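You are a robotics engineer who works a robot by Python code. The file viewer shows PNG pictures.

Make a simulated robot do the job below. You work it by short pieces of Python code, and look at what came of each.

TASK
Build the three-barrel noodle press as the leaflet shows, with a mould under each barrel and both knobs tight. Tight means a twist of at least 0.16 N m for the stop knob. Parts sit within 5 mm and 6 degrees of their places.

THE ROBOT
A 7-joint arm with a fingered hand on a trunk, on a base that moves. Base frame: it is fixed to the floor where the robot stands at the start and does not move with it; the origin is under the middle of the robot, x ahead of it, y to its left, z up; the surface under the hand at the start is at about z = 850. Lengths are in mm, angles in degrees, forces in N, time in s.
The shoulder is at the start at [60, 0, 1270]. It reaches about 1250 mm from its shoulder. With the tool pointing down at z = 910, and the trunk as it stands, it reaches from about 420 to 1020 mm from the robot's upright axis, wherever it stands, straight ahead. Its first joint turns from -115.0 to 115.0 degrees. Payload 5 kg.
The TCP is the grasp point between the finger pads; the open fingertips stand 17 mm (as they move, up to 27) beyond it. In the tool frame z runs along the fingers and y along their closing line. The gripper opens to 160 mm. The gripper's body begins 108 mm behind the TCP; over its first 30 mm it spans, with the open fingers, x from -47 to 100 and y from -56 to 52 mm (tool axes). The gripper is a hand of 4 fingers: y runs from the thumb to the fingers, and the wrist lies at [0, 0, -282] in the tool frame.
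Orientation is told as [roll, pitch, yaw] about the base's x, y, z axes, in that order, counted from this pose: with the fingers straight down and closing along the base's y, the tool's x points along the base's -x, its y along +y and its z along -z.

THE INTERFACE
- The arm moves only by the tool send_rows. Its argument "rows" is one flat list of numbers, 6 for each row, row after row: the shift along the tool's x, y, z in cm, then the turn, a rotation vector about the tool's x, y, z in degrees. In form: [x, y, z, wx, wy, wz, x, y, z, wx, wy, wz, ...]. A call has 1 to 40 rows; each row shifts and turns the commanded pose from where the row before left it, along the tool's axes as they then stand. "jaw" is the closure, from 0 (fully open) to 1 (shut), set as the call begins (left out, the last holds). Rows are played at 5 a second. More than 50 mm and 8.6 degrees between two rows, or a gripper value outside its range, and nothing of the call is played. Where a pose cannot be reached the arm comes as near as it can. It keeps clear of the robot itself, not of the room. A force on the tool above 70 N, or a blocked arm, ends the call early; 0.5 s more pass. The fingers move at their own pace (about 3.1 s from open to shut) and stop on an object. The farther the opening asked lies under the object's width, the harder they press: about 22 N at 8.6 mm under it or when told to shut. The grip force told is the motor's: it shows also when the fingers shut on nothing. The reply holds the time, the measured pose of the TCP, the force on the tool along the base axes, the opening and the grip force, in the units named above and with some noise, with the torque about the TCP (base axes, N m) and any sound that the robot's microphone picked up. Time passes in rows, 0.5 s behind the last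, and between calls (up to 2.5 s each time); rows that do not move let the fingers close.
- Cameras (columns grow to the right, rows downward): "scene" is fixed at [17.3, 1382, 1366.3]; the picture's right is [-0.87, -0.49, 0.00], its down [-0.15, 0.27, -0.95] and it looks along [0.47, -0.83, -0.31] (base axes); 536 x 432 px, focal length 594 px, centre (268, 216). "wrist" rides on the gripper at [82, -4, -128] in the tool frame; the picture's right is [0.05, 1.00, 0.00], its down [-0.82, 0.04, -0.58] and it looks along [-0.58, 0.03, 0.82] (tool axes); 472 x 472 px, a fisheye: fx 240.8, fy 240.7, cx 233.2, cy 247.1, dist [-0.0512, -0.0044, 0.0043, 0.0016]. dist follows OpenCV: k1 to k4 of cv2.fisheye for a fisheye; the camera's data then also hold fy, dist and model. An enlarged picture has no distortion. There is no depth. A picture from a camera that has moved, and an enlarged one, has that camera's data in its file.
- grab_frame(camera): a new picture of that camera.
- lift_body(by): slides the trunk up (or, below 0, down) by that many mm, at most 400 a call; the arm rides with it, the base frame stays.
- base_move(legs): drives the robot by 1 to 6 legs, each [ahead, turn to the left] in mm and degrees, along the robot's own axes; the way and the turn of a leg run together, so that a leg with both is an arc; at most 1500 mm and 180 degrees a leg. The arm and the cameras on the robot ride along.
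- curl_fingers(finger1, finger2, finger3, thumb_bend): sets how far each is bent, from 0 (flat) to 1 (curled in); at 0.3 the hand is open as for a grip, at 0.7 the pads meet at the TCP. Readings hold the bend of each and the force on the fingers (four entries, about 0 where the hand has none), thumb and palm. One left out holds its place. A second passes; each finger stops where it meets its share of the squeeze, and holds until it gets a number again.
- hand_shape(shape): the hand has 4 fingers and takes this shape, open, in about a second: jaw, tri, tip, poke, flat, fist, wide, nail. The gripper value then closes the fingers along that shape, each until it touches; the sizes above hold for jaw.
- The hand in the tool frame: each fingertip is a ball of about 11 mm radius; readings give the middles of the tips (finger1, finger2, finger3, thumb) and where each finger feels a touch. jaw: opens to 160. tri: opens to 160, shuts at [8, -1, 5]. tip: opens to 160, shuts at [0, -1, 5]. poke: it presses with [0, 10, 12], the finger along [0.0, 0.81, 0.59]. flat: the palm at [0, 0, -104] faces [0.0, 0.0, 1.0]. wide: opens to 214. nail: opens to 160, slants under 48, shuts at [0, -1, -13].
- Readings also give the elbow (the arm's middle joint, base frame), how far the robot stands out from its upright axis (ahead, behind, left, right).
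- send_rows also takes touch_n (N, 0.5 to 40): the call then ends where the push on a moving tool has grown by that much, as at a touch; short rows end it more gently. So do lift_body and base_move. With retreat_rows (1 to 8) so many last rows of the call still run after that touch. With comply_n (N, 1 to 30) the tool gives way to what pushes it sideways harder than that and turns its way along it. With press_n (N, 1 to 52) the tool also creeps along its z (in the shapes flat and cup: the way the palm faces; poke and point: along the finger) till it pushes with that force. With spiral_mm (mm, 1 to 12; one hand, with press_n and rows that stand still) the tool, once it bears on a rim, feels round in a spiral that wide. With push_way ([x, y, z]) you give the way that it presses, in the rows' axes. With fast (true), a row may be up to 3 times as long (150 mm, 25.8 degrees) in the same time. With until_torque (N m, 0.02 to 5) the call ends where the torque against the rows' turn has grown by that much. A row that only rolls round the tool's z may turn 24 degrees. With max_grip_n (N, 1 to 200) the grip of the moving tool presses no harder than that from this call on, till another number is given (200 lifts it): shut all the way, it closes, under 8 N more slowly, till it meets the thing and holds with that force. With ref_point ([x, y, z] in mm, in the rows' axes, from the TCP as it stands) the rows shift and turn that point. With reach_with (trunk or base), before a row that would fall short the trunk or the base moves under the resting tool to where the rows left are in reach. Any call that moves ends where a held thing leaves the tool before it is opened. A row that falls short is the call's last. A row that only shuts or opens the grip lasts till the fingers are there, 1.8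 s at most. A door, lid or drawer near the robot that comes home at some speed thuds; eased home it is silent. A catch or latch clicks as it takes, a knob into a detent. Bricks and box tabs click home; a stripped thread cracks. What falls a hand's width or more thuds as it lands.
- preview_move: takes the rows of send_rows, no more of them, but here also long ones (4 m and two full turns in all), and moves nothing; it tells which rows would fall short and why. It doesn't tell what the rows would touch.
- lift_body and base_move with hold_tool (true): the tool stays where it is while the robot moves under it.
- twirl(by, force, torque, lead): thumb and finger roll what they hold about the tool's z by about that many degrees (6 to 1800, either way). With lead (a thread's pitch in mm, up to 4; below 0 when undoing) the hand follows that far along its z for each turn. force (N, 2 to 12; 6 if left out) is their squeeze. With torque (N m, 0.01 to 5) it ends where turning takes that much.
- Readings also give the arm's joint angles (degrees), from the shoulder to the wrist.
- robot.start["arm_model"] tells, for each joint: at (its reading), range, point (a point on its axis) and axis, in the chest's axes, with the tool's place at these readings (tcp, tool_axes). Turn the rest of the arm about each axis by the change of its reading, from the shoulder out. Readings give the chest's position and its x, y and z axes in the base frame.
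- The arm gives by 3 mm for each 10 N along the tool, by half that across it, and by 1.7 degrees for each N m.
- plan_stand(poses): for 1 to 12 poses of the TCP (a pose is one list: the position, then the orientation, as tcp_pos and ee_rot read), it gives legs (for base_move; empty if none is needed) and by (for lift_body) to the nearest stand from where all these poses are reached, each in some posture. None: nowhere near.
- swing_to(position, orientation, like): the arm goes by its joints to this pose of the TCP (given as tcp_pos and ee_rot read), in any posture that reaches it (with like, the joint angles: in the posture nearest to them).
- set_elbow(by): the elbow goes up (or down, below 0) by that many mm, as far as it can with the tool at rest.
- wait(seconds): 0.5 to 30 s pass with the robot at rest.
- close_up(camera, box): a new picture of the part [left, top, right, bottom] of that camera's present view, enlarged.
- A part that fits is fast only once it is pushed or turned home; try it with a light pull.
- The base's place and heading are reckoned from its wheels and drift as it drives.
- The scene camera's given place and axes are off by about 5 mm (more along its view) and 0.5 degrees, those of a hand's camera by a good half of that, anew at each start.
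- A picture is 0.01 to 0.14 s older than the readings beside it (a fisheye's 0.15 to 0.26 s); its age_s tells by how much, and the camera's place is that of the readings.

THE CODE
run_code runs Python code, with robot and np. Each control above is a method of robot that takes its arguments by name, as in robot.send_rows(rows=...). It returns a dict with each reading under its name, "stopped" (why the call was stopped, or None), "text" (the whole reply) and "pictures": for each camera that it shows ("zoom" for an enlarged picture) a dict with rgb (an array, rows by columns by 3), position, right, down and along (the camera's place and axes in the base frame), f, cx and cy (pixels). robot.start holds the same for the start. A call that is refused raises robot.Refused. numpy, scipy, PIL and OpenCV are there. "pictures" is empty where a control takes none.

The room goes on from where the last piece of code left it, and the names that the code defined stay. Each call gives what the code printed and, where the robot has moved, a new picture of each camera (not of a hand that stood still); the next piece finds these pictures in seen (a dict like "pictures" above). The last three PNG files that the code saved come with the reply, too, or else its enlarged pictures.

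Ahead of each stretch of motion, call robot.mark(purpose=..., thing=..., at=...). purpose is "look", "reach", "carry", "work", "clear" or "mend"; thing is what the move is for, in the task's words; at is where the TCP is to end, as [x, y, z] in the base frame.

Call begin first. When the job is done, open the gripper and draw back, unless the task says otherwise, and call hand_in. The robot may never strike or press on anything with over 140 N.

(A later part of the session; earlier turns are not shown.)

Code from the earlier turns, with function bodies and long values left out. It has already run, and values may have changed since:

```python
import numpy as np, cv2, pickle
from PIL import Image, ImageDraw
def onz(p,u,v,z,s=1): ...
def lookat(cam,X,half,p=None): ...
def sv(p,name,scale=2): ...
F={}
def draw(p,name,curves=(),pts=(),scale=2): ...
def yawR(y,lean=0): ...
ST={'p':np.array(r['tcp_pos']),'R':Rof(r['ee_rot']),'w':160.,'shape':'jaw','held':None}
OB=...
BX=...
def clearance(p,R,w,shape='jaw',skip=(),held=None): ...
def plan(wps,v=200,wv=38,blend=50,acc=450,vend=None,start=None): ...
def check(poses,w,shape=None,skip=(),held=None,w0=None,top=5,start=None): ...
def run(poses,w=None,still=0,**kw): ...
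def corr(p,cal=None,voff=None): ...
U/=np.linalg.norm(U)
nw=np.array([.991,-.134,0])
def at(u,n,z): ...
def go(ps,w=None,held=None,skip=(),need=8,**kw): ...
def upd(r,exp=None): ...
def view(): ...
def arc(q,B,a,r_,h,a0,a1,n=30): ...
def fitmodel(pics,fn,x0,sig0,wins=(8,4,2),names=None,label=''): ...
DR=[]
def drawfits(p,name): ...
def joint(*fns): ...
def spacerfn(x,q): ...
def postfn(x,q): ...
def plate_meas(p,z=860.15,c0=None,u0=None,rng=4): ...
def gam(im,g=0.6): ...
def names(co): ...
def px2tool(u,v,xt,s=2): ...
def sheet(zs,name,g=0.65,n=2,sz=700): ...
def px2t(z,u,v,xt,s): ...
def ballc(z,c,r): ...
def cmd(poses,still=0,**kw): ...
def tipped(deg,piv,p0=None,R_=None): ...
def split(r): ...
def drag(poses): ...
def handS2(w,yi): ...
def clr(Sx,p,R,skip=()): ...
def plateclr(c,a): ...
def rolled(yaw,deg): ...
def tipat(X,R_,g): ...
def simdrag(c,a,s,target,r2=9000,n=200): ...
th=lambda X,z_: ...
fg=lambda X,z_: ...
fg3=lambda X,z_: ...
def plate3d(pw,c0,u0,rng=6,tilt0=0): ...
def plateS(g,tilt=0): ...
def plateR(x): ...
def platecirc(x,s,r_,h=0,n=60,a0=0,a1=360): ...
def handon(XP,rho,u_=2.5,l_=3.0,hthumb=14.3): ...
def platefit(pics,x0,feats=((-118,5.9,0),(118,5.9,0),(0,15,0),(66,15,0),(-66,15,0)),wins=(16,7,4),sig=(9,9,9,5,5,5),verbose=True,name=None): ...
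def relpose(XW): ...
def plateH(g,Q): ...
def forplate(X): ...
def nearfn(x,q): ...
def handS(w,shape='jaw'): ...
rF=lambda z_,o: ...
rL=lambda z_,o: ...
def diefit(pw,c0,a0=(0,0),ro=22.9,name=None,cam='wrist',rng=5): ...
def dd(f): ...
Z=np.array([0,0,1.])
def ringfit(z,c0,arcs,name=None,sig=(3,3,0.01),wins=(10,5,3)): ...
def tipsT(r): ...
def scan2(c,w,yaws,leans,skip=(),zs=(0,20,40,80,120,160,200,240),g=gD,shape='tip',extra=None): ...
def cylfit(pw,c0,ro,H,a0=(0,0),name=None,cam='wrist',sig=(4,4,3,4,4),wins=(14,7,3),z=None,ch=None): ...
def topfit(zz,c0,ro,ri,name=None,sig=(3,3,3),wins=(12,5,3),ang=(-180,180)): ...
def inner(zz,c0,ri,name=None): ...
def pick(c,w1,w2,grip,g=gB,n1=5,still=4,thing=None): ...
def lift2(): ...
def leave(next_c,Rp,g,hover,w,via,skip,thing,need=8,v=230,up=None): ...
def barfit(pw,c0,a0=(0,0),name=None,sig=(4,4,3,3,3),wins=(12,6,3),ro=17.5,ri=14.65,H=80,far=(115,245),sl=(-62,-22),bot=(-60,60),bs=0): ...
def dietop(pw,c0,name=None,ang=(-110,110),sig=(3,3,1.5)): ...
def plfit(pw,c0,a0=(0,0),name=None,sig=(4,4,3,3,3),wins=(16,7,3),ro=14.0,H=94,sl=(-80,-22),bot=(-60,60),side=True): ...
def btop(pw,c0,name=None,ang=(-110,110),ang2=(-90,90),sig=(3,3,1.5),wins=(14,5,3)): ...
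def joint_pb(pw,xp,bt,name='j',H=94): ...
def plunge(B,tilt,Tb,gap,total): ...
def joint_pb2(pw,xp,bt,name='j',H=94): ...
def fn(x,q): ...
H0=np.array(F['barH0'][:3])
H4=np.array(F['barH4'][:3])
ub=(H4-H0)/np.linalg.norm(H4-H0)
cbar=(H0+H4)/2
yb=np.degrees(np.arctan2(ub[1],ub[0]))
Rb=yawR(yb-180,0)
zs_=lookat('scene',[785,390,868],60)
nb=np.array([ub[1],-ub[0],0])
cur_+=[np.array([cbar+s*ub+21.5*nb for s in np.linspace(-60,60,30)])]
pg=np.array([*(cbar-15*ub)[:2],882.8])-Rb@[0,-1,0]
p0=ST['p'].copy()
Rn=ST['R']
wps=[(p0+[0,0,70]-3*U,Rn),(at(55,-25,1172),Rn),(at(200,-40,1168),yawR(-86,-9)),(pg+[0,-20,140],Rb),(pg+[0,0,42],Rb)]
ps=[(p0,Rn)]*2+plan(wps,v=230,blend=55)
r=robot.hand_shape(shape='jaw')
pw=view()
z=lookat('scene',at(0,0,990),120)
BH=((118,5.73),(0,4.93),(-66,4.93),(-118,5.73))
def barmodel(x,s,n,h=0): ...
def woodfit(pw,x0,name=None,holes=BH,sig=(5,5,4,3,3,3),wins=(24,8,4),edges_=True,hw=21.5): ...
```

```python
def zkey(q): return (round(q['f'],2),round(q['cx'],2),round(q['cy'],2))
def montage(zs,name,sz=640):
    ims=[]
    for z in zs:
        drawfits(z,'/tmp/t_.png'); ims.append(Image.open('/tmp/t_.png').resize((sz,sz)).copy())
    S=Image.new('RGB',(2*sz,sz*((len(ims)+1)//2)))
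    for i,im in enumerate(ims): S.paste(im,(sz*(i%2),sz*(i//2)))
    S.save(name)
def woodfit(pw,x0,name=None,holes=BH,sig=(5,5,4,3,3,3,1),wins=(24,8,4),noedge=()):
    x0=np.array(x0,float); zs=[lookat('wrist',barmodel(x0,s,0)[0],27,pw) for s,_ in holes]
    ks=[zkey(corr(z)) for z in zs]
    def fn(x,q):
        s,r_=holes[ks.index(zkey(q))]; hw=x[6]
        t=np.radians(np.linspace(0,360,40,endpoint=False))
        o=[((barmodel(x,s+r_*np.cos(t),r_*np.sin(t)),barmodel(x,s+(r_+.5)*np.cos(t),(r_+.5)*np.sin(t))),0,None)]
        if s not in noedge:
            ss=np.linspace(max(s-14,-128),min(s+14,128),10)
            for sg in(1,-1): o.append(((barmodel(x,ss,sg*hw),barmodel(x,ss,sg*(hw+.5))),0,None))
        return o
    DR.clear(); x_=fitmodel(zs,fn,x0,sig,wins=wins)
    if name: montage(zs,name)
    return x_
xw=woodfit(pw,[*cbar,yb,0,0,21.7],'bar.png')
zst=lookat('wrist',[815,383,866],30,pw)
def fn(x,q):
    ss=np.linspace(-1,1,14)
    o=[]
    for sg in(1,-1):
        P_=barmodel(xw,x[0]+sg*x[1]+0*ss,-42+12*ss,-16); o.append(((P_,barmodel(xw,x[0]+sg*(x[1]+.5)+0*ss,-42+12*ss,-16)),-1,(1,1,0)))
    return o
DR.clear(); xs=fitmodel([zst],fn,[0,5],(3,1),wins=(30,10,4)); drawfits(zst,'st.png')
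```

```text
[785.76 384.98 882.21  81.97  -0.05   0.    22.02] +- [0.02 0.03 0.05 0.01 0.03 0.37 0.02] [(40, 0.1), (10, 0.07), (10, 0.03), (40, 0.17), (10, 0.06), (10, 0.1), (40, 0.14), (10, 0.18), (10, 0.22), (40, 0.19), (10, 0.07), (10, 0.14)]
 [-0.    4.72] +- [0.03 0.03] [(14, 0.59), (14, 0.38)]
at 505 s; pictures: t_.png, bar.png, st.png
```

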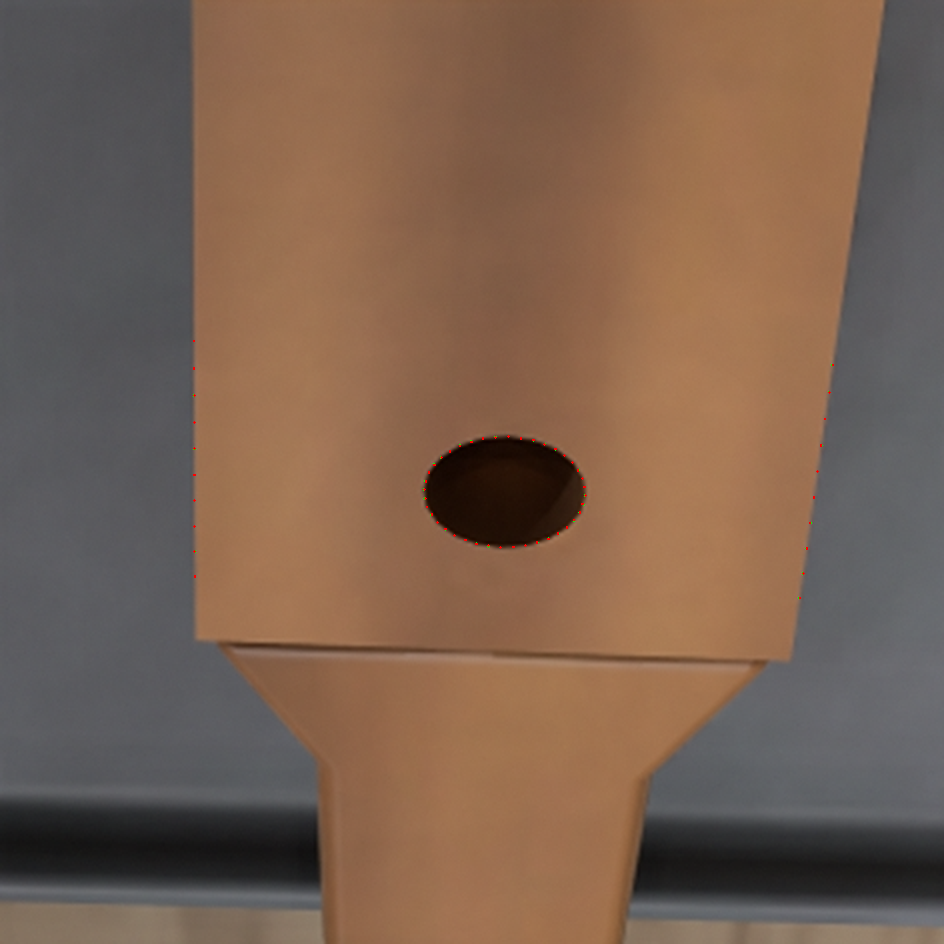

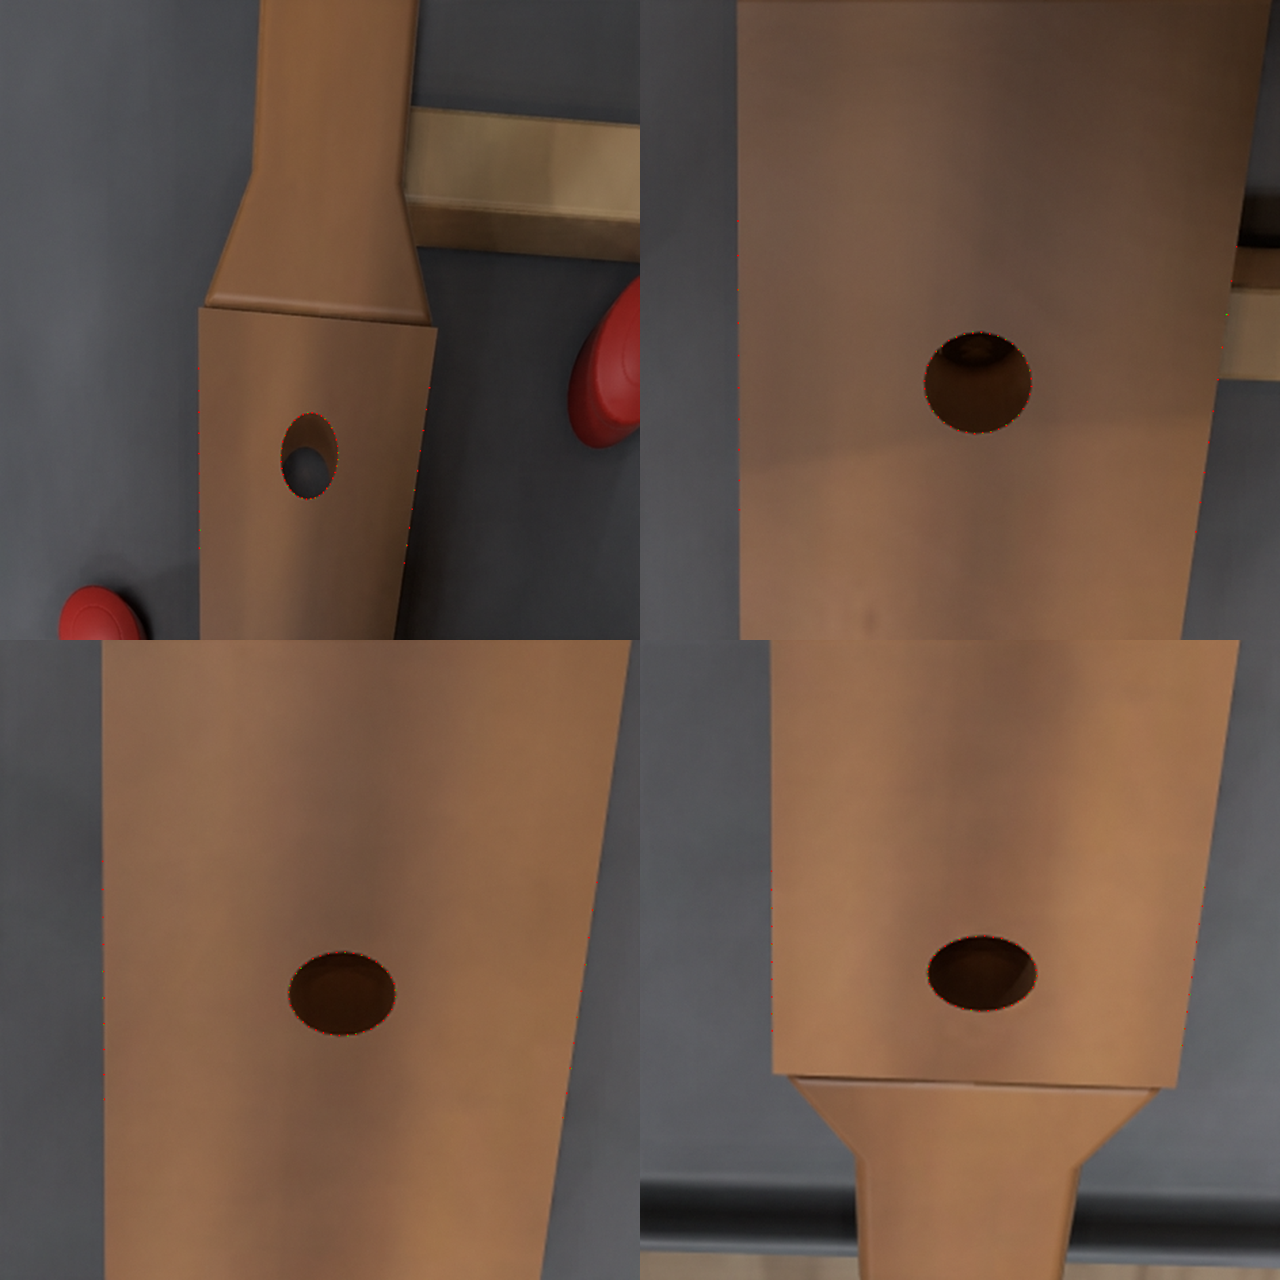

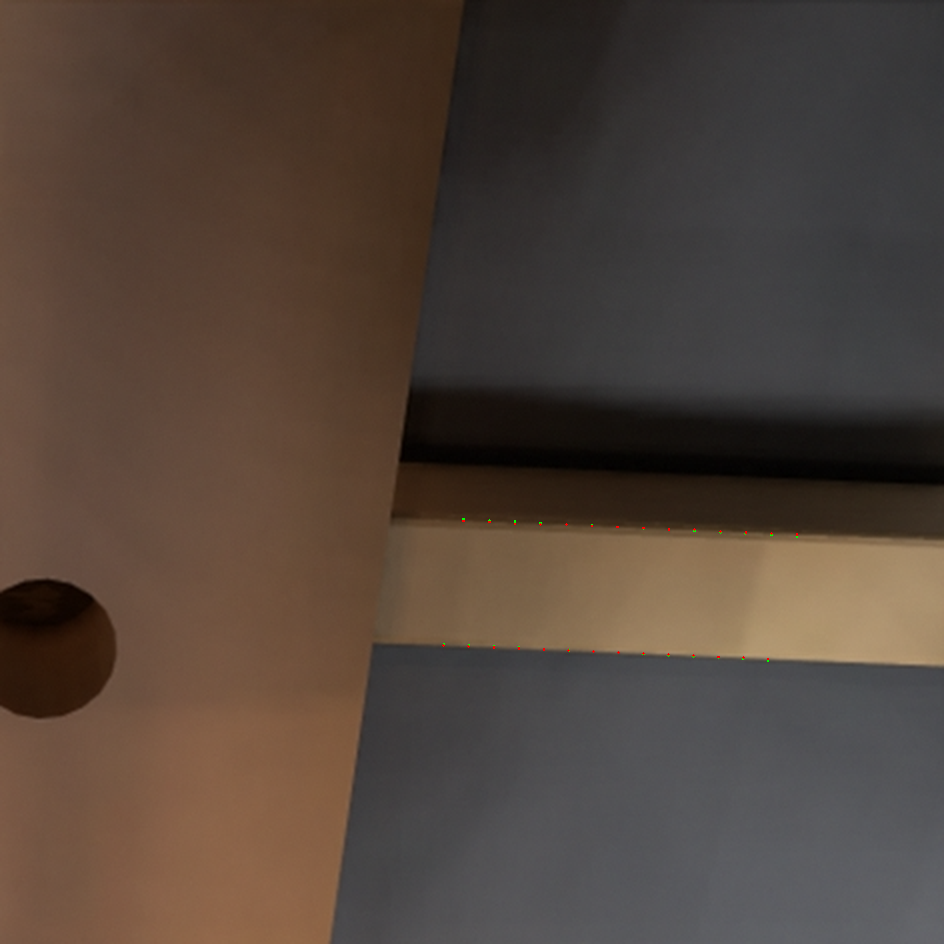

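```python
Rb=yawR(xw[3]-180,0)
pg=barmodel(xw,-15,0)[0]+[0,0,0.4]-Rb@[0,-1,0]
p0=ST['p'].copy(); d=pg-p0; print(d)
fr=np.array([.04,.1,.17,.25,.34,.44,.55,.66,.77,.87,.95,1])
ps=[(p0+np.r_[d[:2]*min(1,(k+1)/5),d[2]*f],Rb) for k,f in enumerate(fr)]
r=run(ps,w=55,touch_n=4,max_grip_n=200)
if not r['stopped']:
    r=run([],w=33,still=4,max_grip_n=18); print(r['fingertips'])
pw=view(); xw2=woodfit(pw,xw,'bar.png',noedge=(0,),wins=(16,6,4))
```

```text
[  2.07  -1.64 -41.94]
t 507.8 tcp [784.6, 369.7, 882.2] [0.0, 0.0, -97.7] F [-1.2, 0.8, -0.3] T [-0.04, -0.02, 0.03] w 55.1 grip 0.1 [0.0, 0.1, 0.1, 0.0, 0.0, 0.0] 
   dev [-0.06 -0.29 -0.42  0.    0.    0.33] est [784.61 369.91 882.5 ]
    ['stops so far: 1, the hardest at 72 N']
t 509.4 tcp [784.6, 369.9, 882.1] [0.0, 0.1, -97.7] F [0.08, 0.18, 0.21] T [-0.04, 0.0, -0.01] w 39.1 grip 16.6 [5.3, 5.4, 5.2, 0.0, 16.1, 0.1] 
   dev [-0.01 -0.01 -0.4   0.1  -0.01  0.25] est [784.61 369.91 882.49]
    ['touch: [[29.7, 20.7, 6.5], [0.3, 21.0, 5.8], [-30.2, 21.1, 6.4], [-0.2, -22.0, 4.7]]', 'stops so far: 1, the hardest at 72 N']
[[29.9, 29.7, 6.1], [0.0, 30.6, 5.7], [-30.0, 30.7, 6.2], [-1.1, -32.0, 3.9]]
 [786.08 385.16 882.77  82.09  -0.13   0.58  22.01] +- [0.02 0.04 0.05 0.01 0.03 0.31 0.02] [(40, 0.14), (10, 0.04), (10, 0.19), (40, 0.17), (40, 0.16), (10, 0.1), (10, 0.34), (40, 0.13), (10, 0.12), (10, 0.25)]
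at 509 s; pictures: scene, wrist, t_.png, bar.png
```

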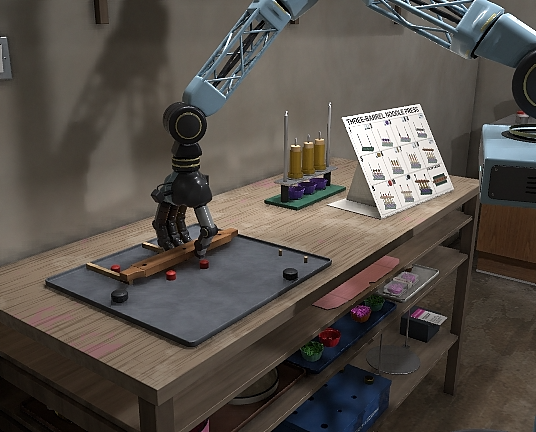

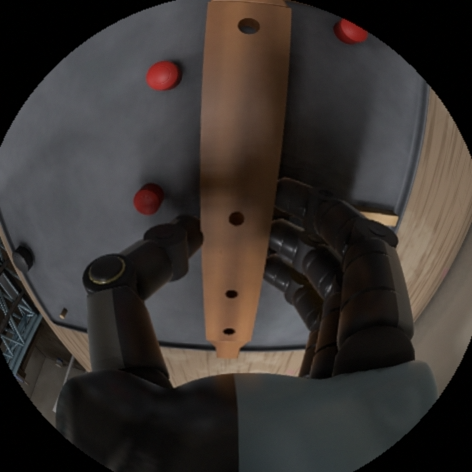

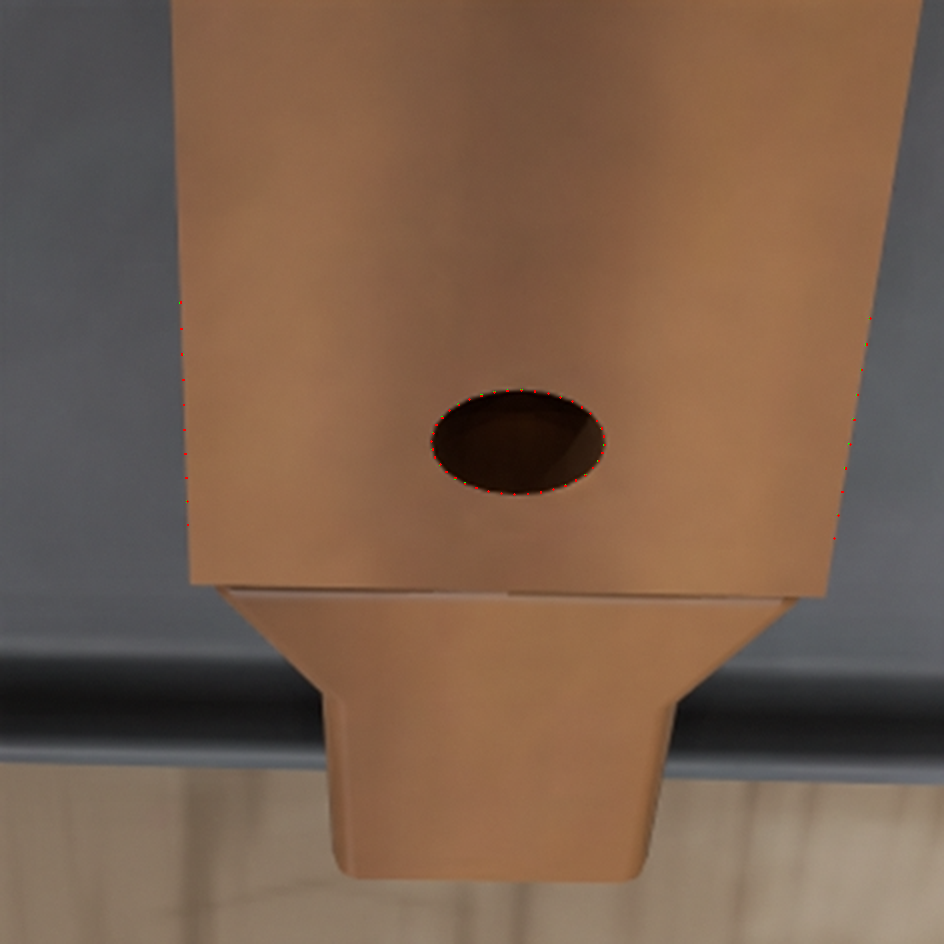

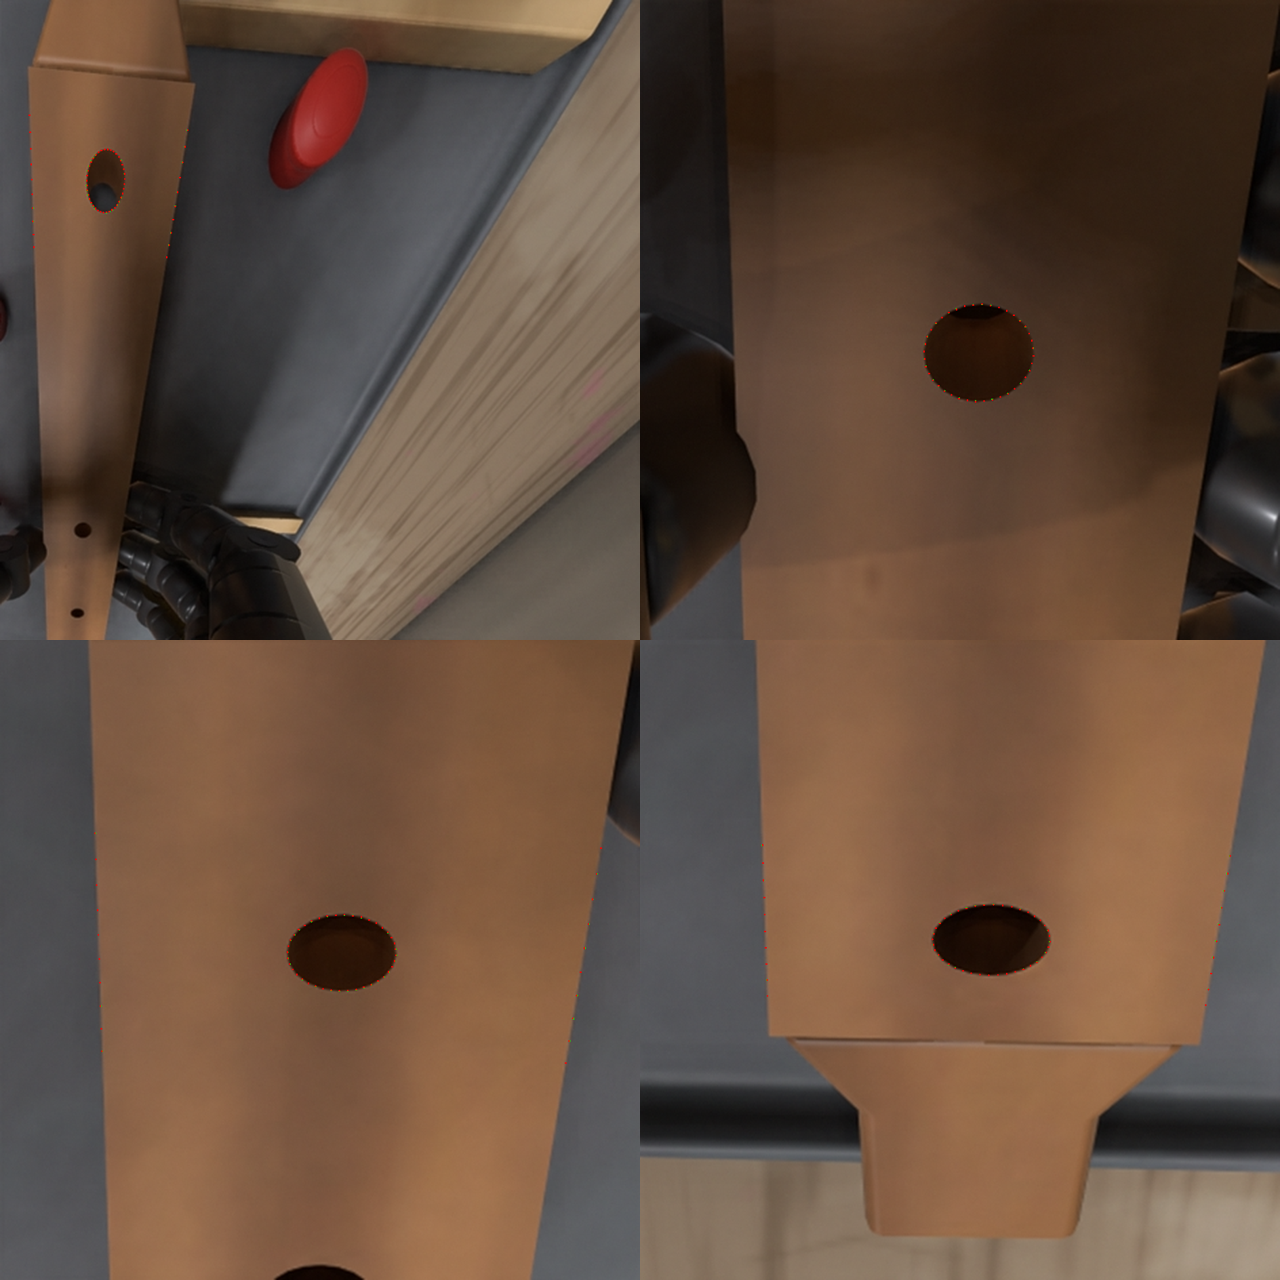

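```python
BX.pop('bar',None)
pN=np.array([791.1,-110.0,1128.5]); UU=np.array([np.cos(np.radians(82.45)),np.sin(np.radians(82.45)),0]); NN=np.array([UU[1],-UU[0],0])
pM=pN-118*UU
Rw=plateR(xw2); relR=ST['R'].T@Rw; relp=ST['R'].T@(xw2[:3]-ST['p']); print(relp)
def toolfor(c,dirdeg):
    Rt=plateR(np.array([0,0,0,dirdeg,0,0.]))@relR.T
    return np.array(c,float)-Rt@relp,Rt
heldB=np.array([[*(relp+relR@[s,n_,-8]),8.5] for s in np.arange(-164,165,8.2) for n_ in(-14,0,14)])
relR=ST['R'].T@plateR(np.array([0,0,0,xw2[3],0,0.]))
ph,Rh=toolfor(pM-38*NN+[0,0,30],82.45)
p0=ST['p'].copy()
wps=[(p0+[0,-5,90],ST['R']),(ph+330*UU+[0,0,14],Rh),(ph+60*UU+[0,0,12],Rh),(ph,Rh)]
ps=lift2(); ps+=plan(wps,v=190,blend=70,acc=300,start=ps[-1])
m=check(ps[2:],39,held=heldB,skip=('floor',),top=8,start=ps[1])
Wr=np.array([p_+R_@[0,0,-282] for p_,R_ in ps]); print(Wr[:,2].max(), (Wr@nw)[Wr[:,2]>1385].max())
```

```text
[15.47 -0.5  -0.66]
23 rows; clearance [('stick1', (9.9, 0)), ('stick0', (10.3, 0)), ('postN', (18.2, 22)), ('postF', (18.8, 22)), ('c1', (21.3, 0)), ('c2', (21.4, 0)), ('rimR', (23.3, 0)), ('c3', (34.4, 0))]
1453.1649074120478 761.5127097835851
at 509 s; pictures: none, as the robot has not moved
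```

```python
robot.mark(purpose='carry',thing='bar',at=toolfor(pM+[0,0,-92],82.45)[0].tolist())
r=go(ps,held=heldB,need=-2,still=6)
pw=view()
x0=[*(ST['p']+ST['R']@relp),82.45,0,0,22]
xw=woodfit(pw,x0,'bar.png',noedge=(0,),wins=(24,8,4))
zN=lookat('wrist',pN,16,pw); zF=lookat('wrist',pN-236*UU,16,pw)
sheet([zN,zF],'p.png',g=0.9)
```

```text
25 rows; clearance [('stick1', (0.1, 0)), ('stick0', (0.5, 0)), ('rimR', (16.3, 0)), ('c2', (17.3, 0)), ('c1', (18.1, 0))]
wrist high: max z 1453, max n 762
t 515.7 tcp [735.8, -237.9, 1160.5] [-0.2, -0.2, -97.6] F [0.05, -0.27, -1.7] T [0.0, 0.02, -0.02] w 39.2 grip 16.1 [4.9, 5.0, 5.0, 0.0, 15.0, 0.0] 
   dev [-0.59 -0.52  2.67 -0.18  0.24 -0.06] est [ 736.11 -237.51 1159.28]
    ['touch: [[29.8, 21.8, 5.7], [-0.3, 21.6, 5.0], [-29.8, 22.3, 6.4], [0.0, -22.2, 3.9]]', 'stops so far: 1, the hardest at 72 N']
 [ 738.1  -221.95 1159.76   82.28   -0.6     0.79   22.01] +- [0.02 0.04 0.06 0.01 0.03 0.32 0.02] [(40, 0.16), (10, 0.09), (9, 0.19), (39, 0.29), (40, 0.32), (10, 0.14), (10, 0.52), (40, 0.14), (10, 0.12), (10, 0.41)]
at 516 s; pictures: scene, wrist, t_.png, bar.png, p.png
```

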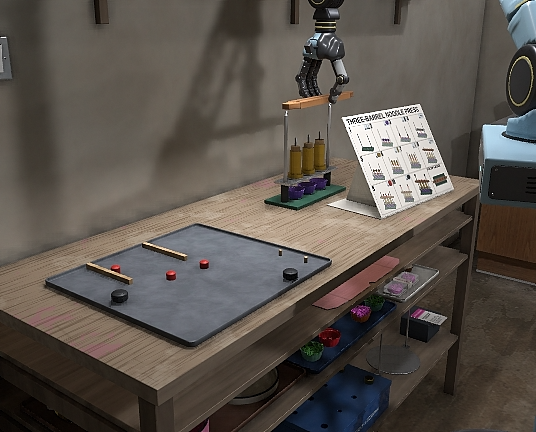

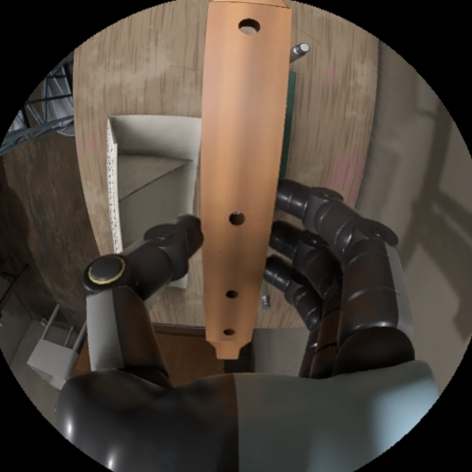

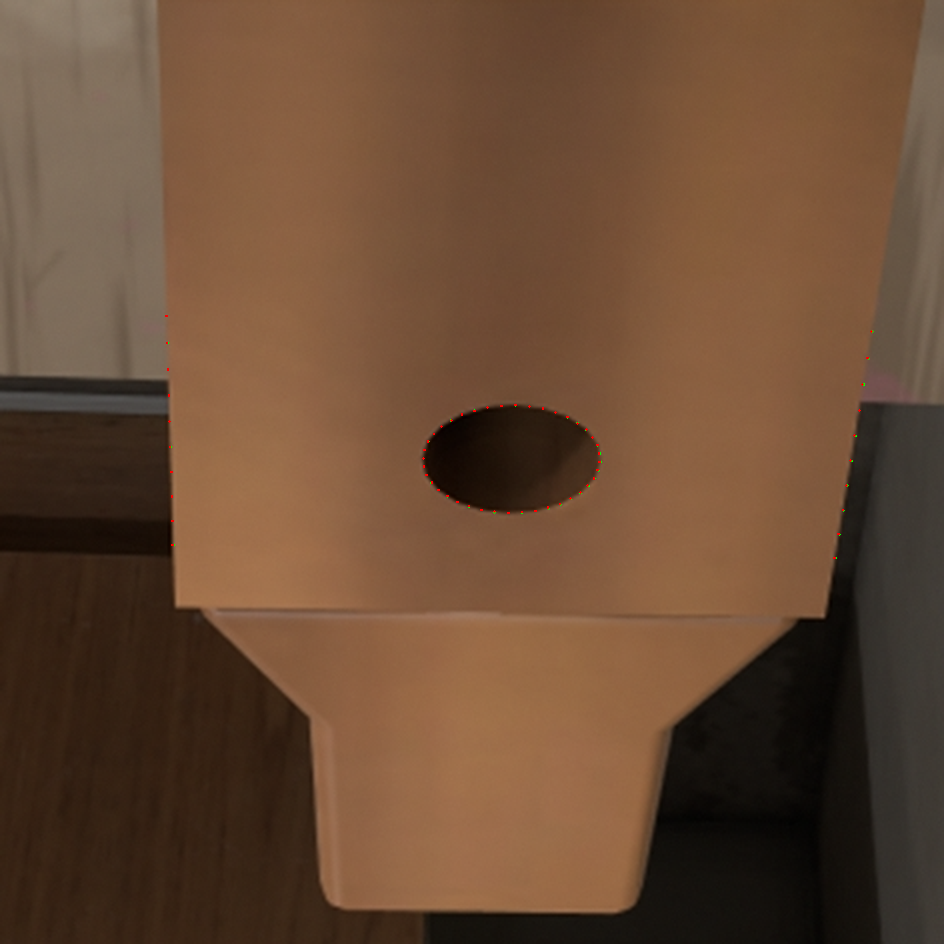

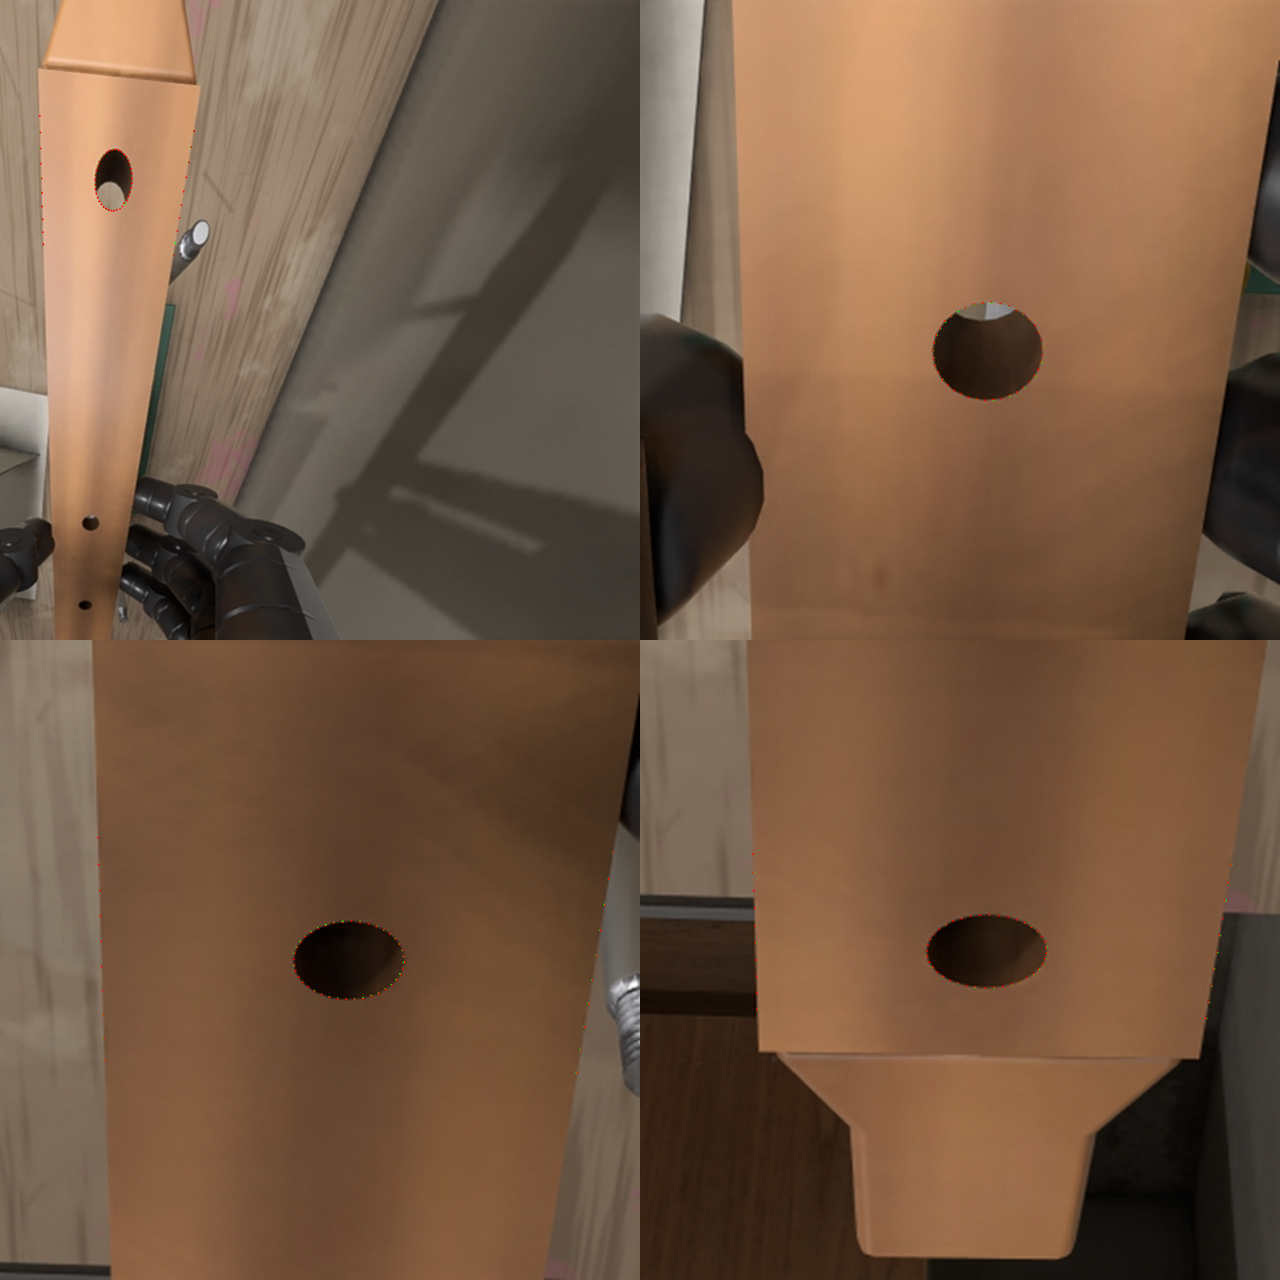

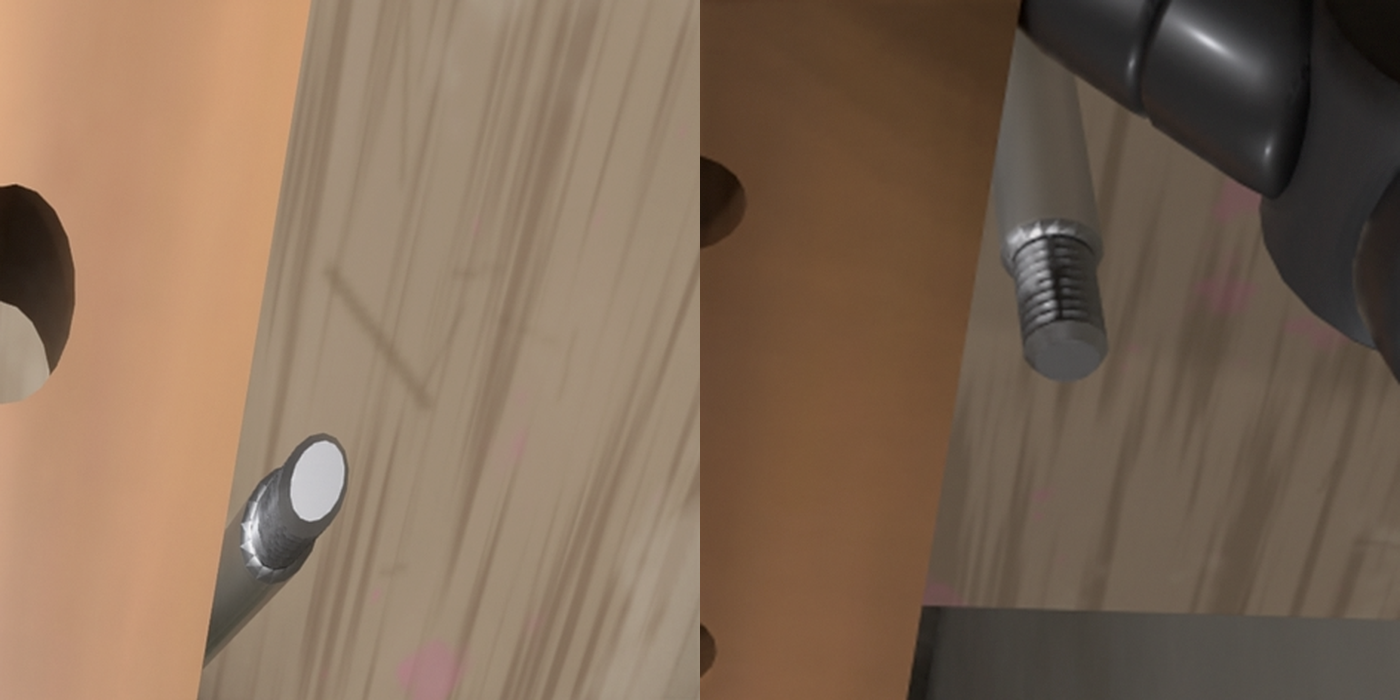

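```python
zF2=lookat('wrist',pN-236*UU,9,pw)
ks=[zkey(corr(zN)),zkey(corr(zF2))]
def fn(x,q):
    u_=np.array([np.cos(np.radians(x[3])),np.sin(np.radians(x[3])),0])
    if zkey(q)==ks[0]: return [(arc(q,x[:3]+118*u_,Z,2.97,0,-180,180,40),-1,(1,1,1))]
    P=x[:3]-118*u_
    return [(arc(q,P,Z,2.97,0,-180,180,40),0,None)]
DR.clear()
# coarse start from the pictures
print(onz(corr(zN),np.array([[318,481]])*472/700,1128.5) if False else '')
qN=corr(zN);qF=corr(zF)
def hit(q,uv,z):
    d=np.array(q['along'])+np.array(q['right'])*(uv[0]-q['cx'])/q['f']+np.array(q['down'])*(uv[1]-q['cy'])/q['f']
    o=np.array(q['position']); return o+d*(z-o[2])/d[2]
a_=hit(qN,np.array([318,481])*472/700,1128.5); b_=hit(qF,np.array([364,358])*472/700,1128.5); print(a_,b_,np.linalg.norm(a_-b_))
d_=a_-b_
xP=fitmodel([zN,zF2],fn,[*(a_+b_)/2,np.degrees(np.arctan2(d_[1],d_[0]))],(3,3,3,2),wins=(6,4,3)); montage([zN,zF2],'p.png')
```

```text
[ 791.61 -110.05 1128.5 ] [ 760.03 -344.52 1128.5 ] 236.58924738581246
 [ 775.83 -227.24 1129.13   82.44] +- [0.03 0.02 0.04 0.01] [(40, 0.09), (39, 0.25)]
at 516 s; pictures: t_.png, p.png
```

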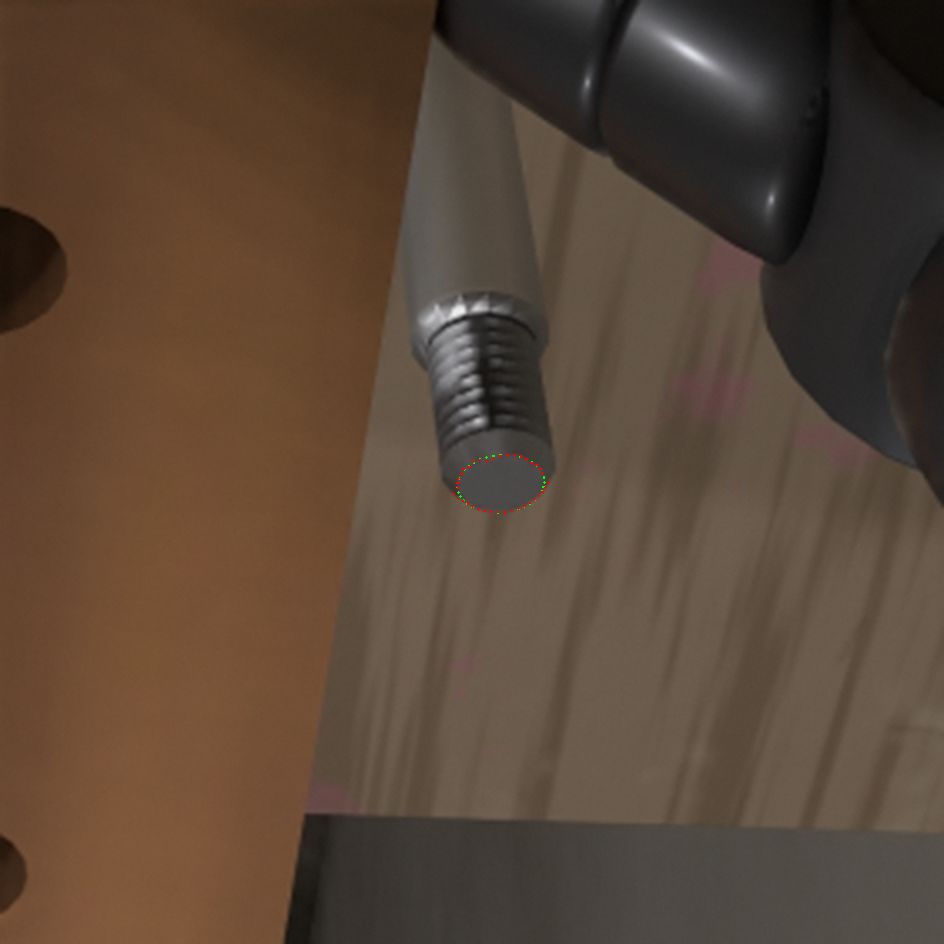

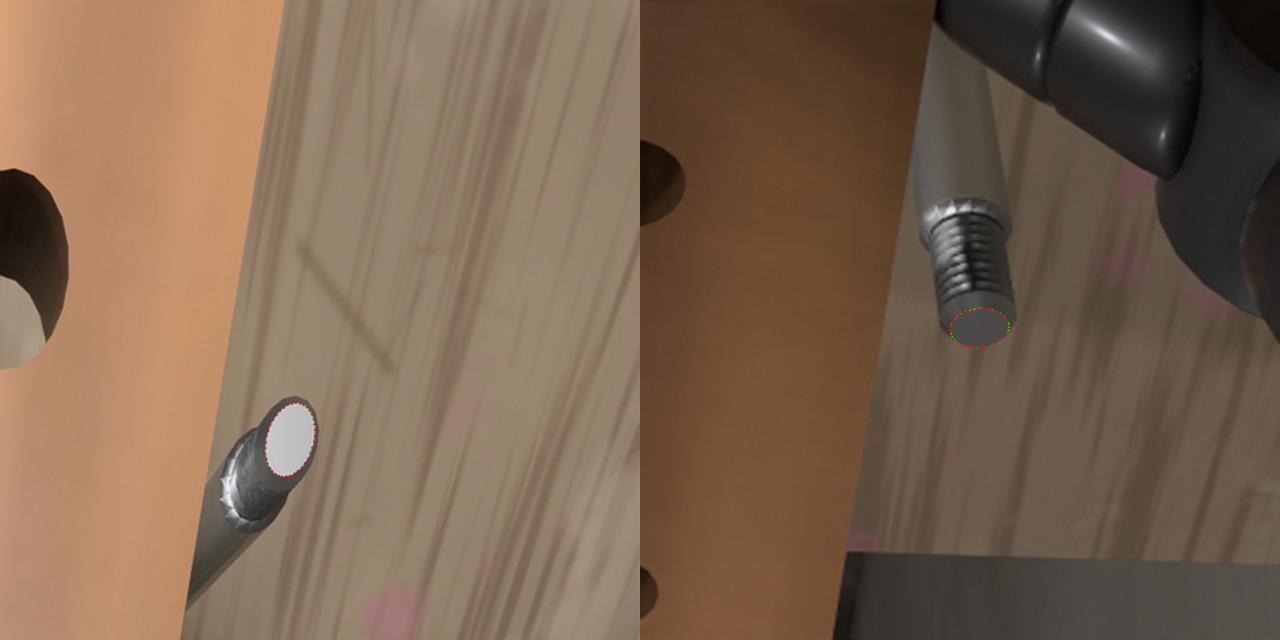

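```python
xw_=xw.copy(); xw_[5]=0.6
relR=ST['R'].T@plateR(xw_); relp=ST['R'].T@(xw[:3]-ST['p'])
pa,Ra=toolfor([xP[0],xP[1],xP[2]+16+6],xP[3])
ps=plan([(pa+[0,0,5],Ra),(pa,Ra)],v=60,blend=8,acc=120)
print(len(ps))
r=run(ps,still=1)
dz=np.cumsum([2,2,2,2,2,2.5,2.5,2.5,2,2,2,2.5,3,3,3,3,2])
ps=[(pa-[0,0,k]+ST['p']-pa,ST['R']) for k in dz]
r=run(ps,touch_n=3,still=3); print(r['stopped'])
pw=view(); sv(pw,'w.png')
z=lookat('scene',at(0,0,1110),150); sv(z,'s.png',2)
```

```text
6
t 517.4 tcp [773.4, -241.9, 1151.1] [0.6, 0.4, -97.8] F [-0.2, 0.5, -1.7] T [-0.05, -0.01, 0.0] w 39.2 grip 16.6 [4.8, 5.0, 5.1, 0.1, 14.9, 0.1] 
   dev [-0.66  0.75  0.6  -0.11 -0.1  -0.33] est [ 773.82 -242.47 1150.7 ]
    ['touch: [[30.4, 21.8, 5.8], [-0.3, 22.4, 5.6], [-29.5, 22.5, 5.3], [0.8, -22.4, 3.8]]', 'stops so far: 1, the hardest at 72 N']
t 521.5 tcp [773.9, -243.5, 1108.7] [0.6, 0.4, -97.8] F [-0.03, 0.19, -1.23] T [-0.01, -0.03, -0.01] w 39.8 grip 16.9 [5.5, 5.2, 5.2, 0.0, 15.8, 0.0] 
   dev [ 0.08 -1.03 -2.   -0.08 -0.07 -0.25] est [ 773.82 -242.76 1110.18]
    ['touch: [[30.3, 21.0, 6.1], [-0.6, 21.2, 5.8], [-29.9, 20.8, 5.8], [-0.6, -23.3, 3.9]]', 'stops so far: 1, the hardest at 72 N']
None
at 522 s; pictures: scene, wrist, w.png, s.png
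```

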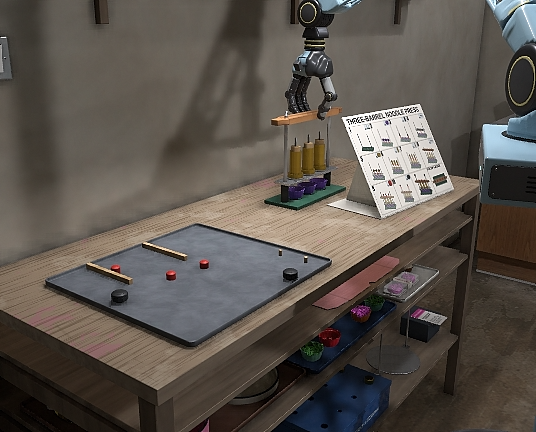

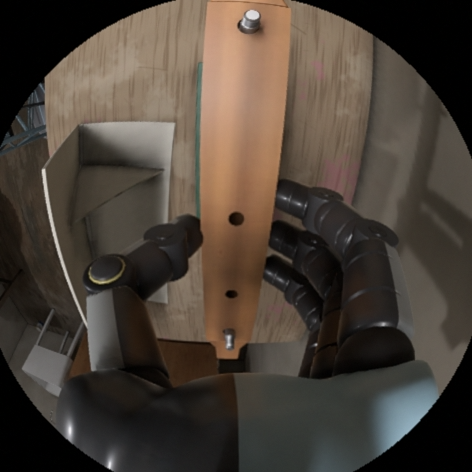

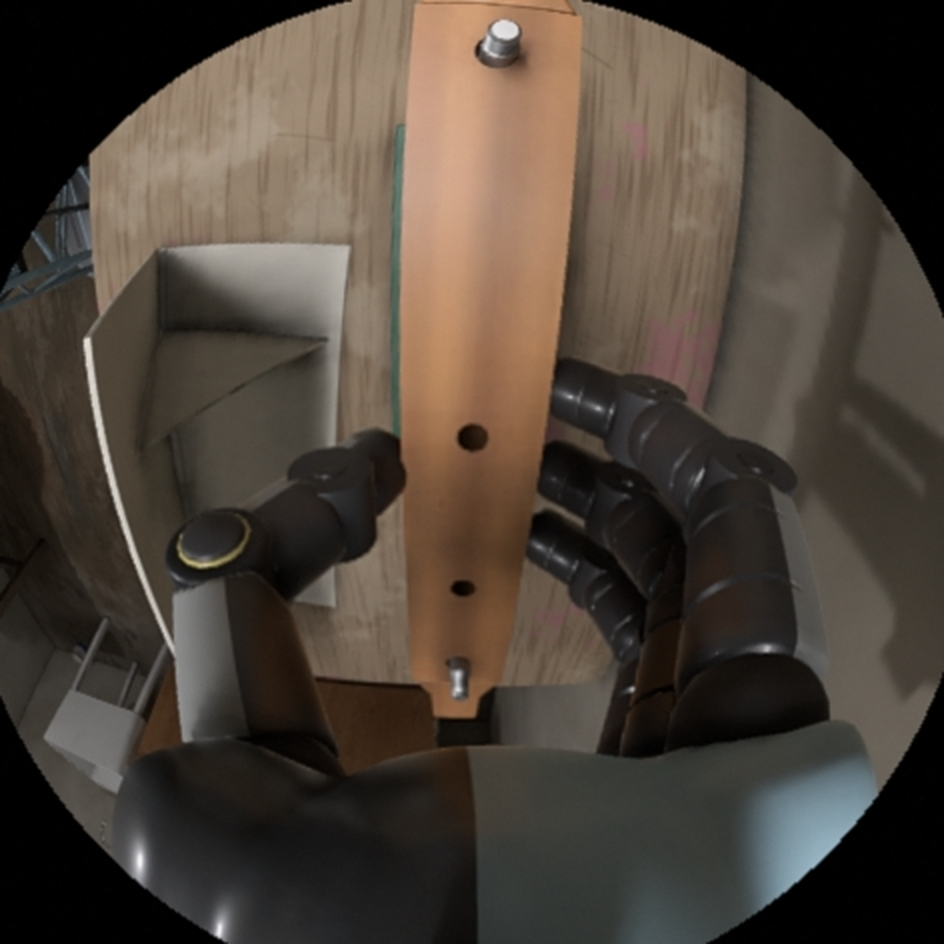

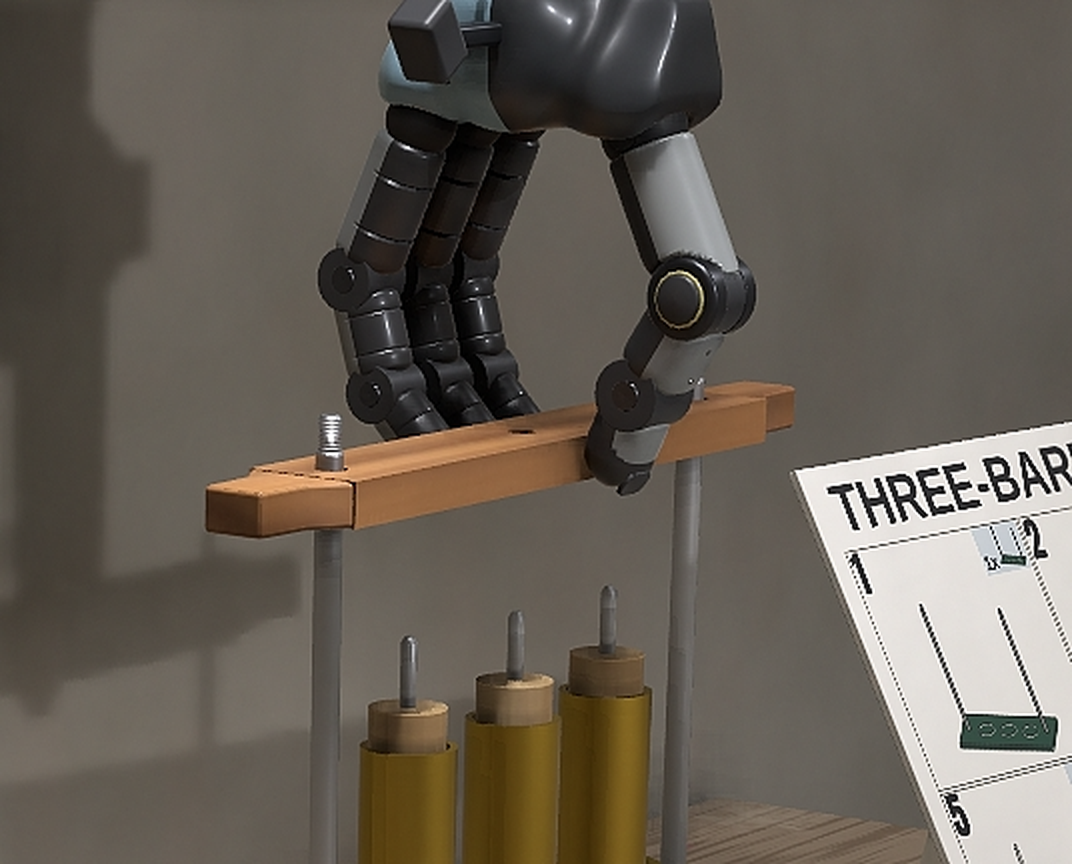

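```python
p0=ST['p'].copy()
st=[2,4,5,5,5,5,5,5,5,3,2,1.5,1.5,1.5,2,2,2.5,3,3,3,2.5,2,1.5,1.5,1.5,1.5]
dz=np.cumsum(st); print(dz[-1])
ps=[(p0+min(1,(i+1)/4)*(0.4*UU+0.2*NN)-[0,0,k],ST['R']) for i,k in enumerate(dz)]
r=run(ps,touch_n=4); print(r['stopped'])
pw=view(); sv(pw,'w.png')
z=lookat('scene',at(0,0,1040),110); sv(z,'s.png',2)
```

```text
76.5
t 524.9 tcp [774.6, -241.6, 1062.0] [0.6, 0.4, -97.8] F [0.1, 0.6, -0.8] T [-0.05, -0.01, -0.02] w 39.8 grip 17.7 [5.3, 5.2, 5.5, 0.1, 15.9, 0.1] STOP: stopped in row 14: the force on the tool changed by as much as was asked; the commanded po
   dev [ 0.79  0.73 28.49 -0.07 -0.08 -0.18] est [ 774.02 -242.2  1061.99]
    ['touch: [[30.0, 20.8, 6.0], [0.3, 20.3, 5.8], [-29.7, 20.4, 5.4], [-0.7, -23.5, 4.0]]', 'stops so far: 1, the hardest at 72 N']
stopped in row 14: the force on the tool changed by as much as was asked; the commanded pose now lies on the row's line, as far along as the tool got
at 525 s; pictures: scene, wrist, w.png, s.png
```

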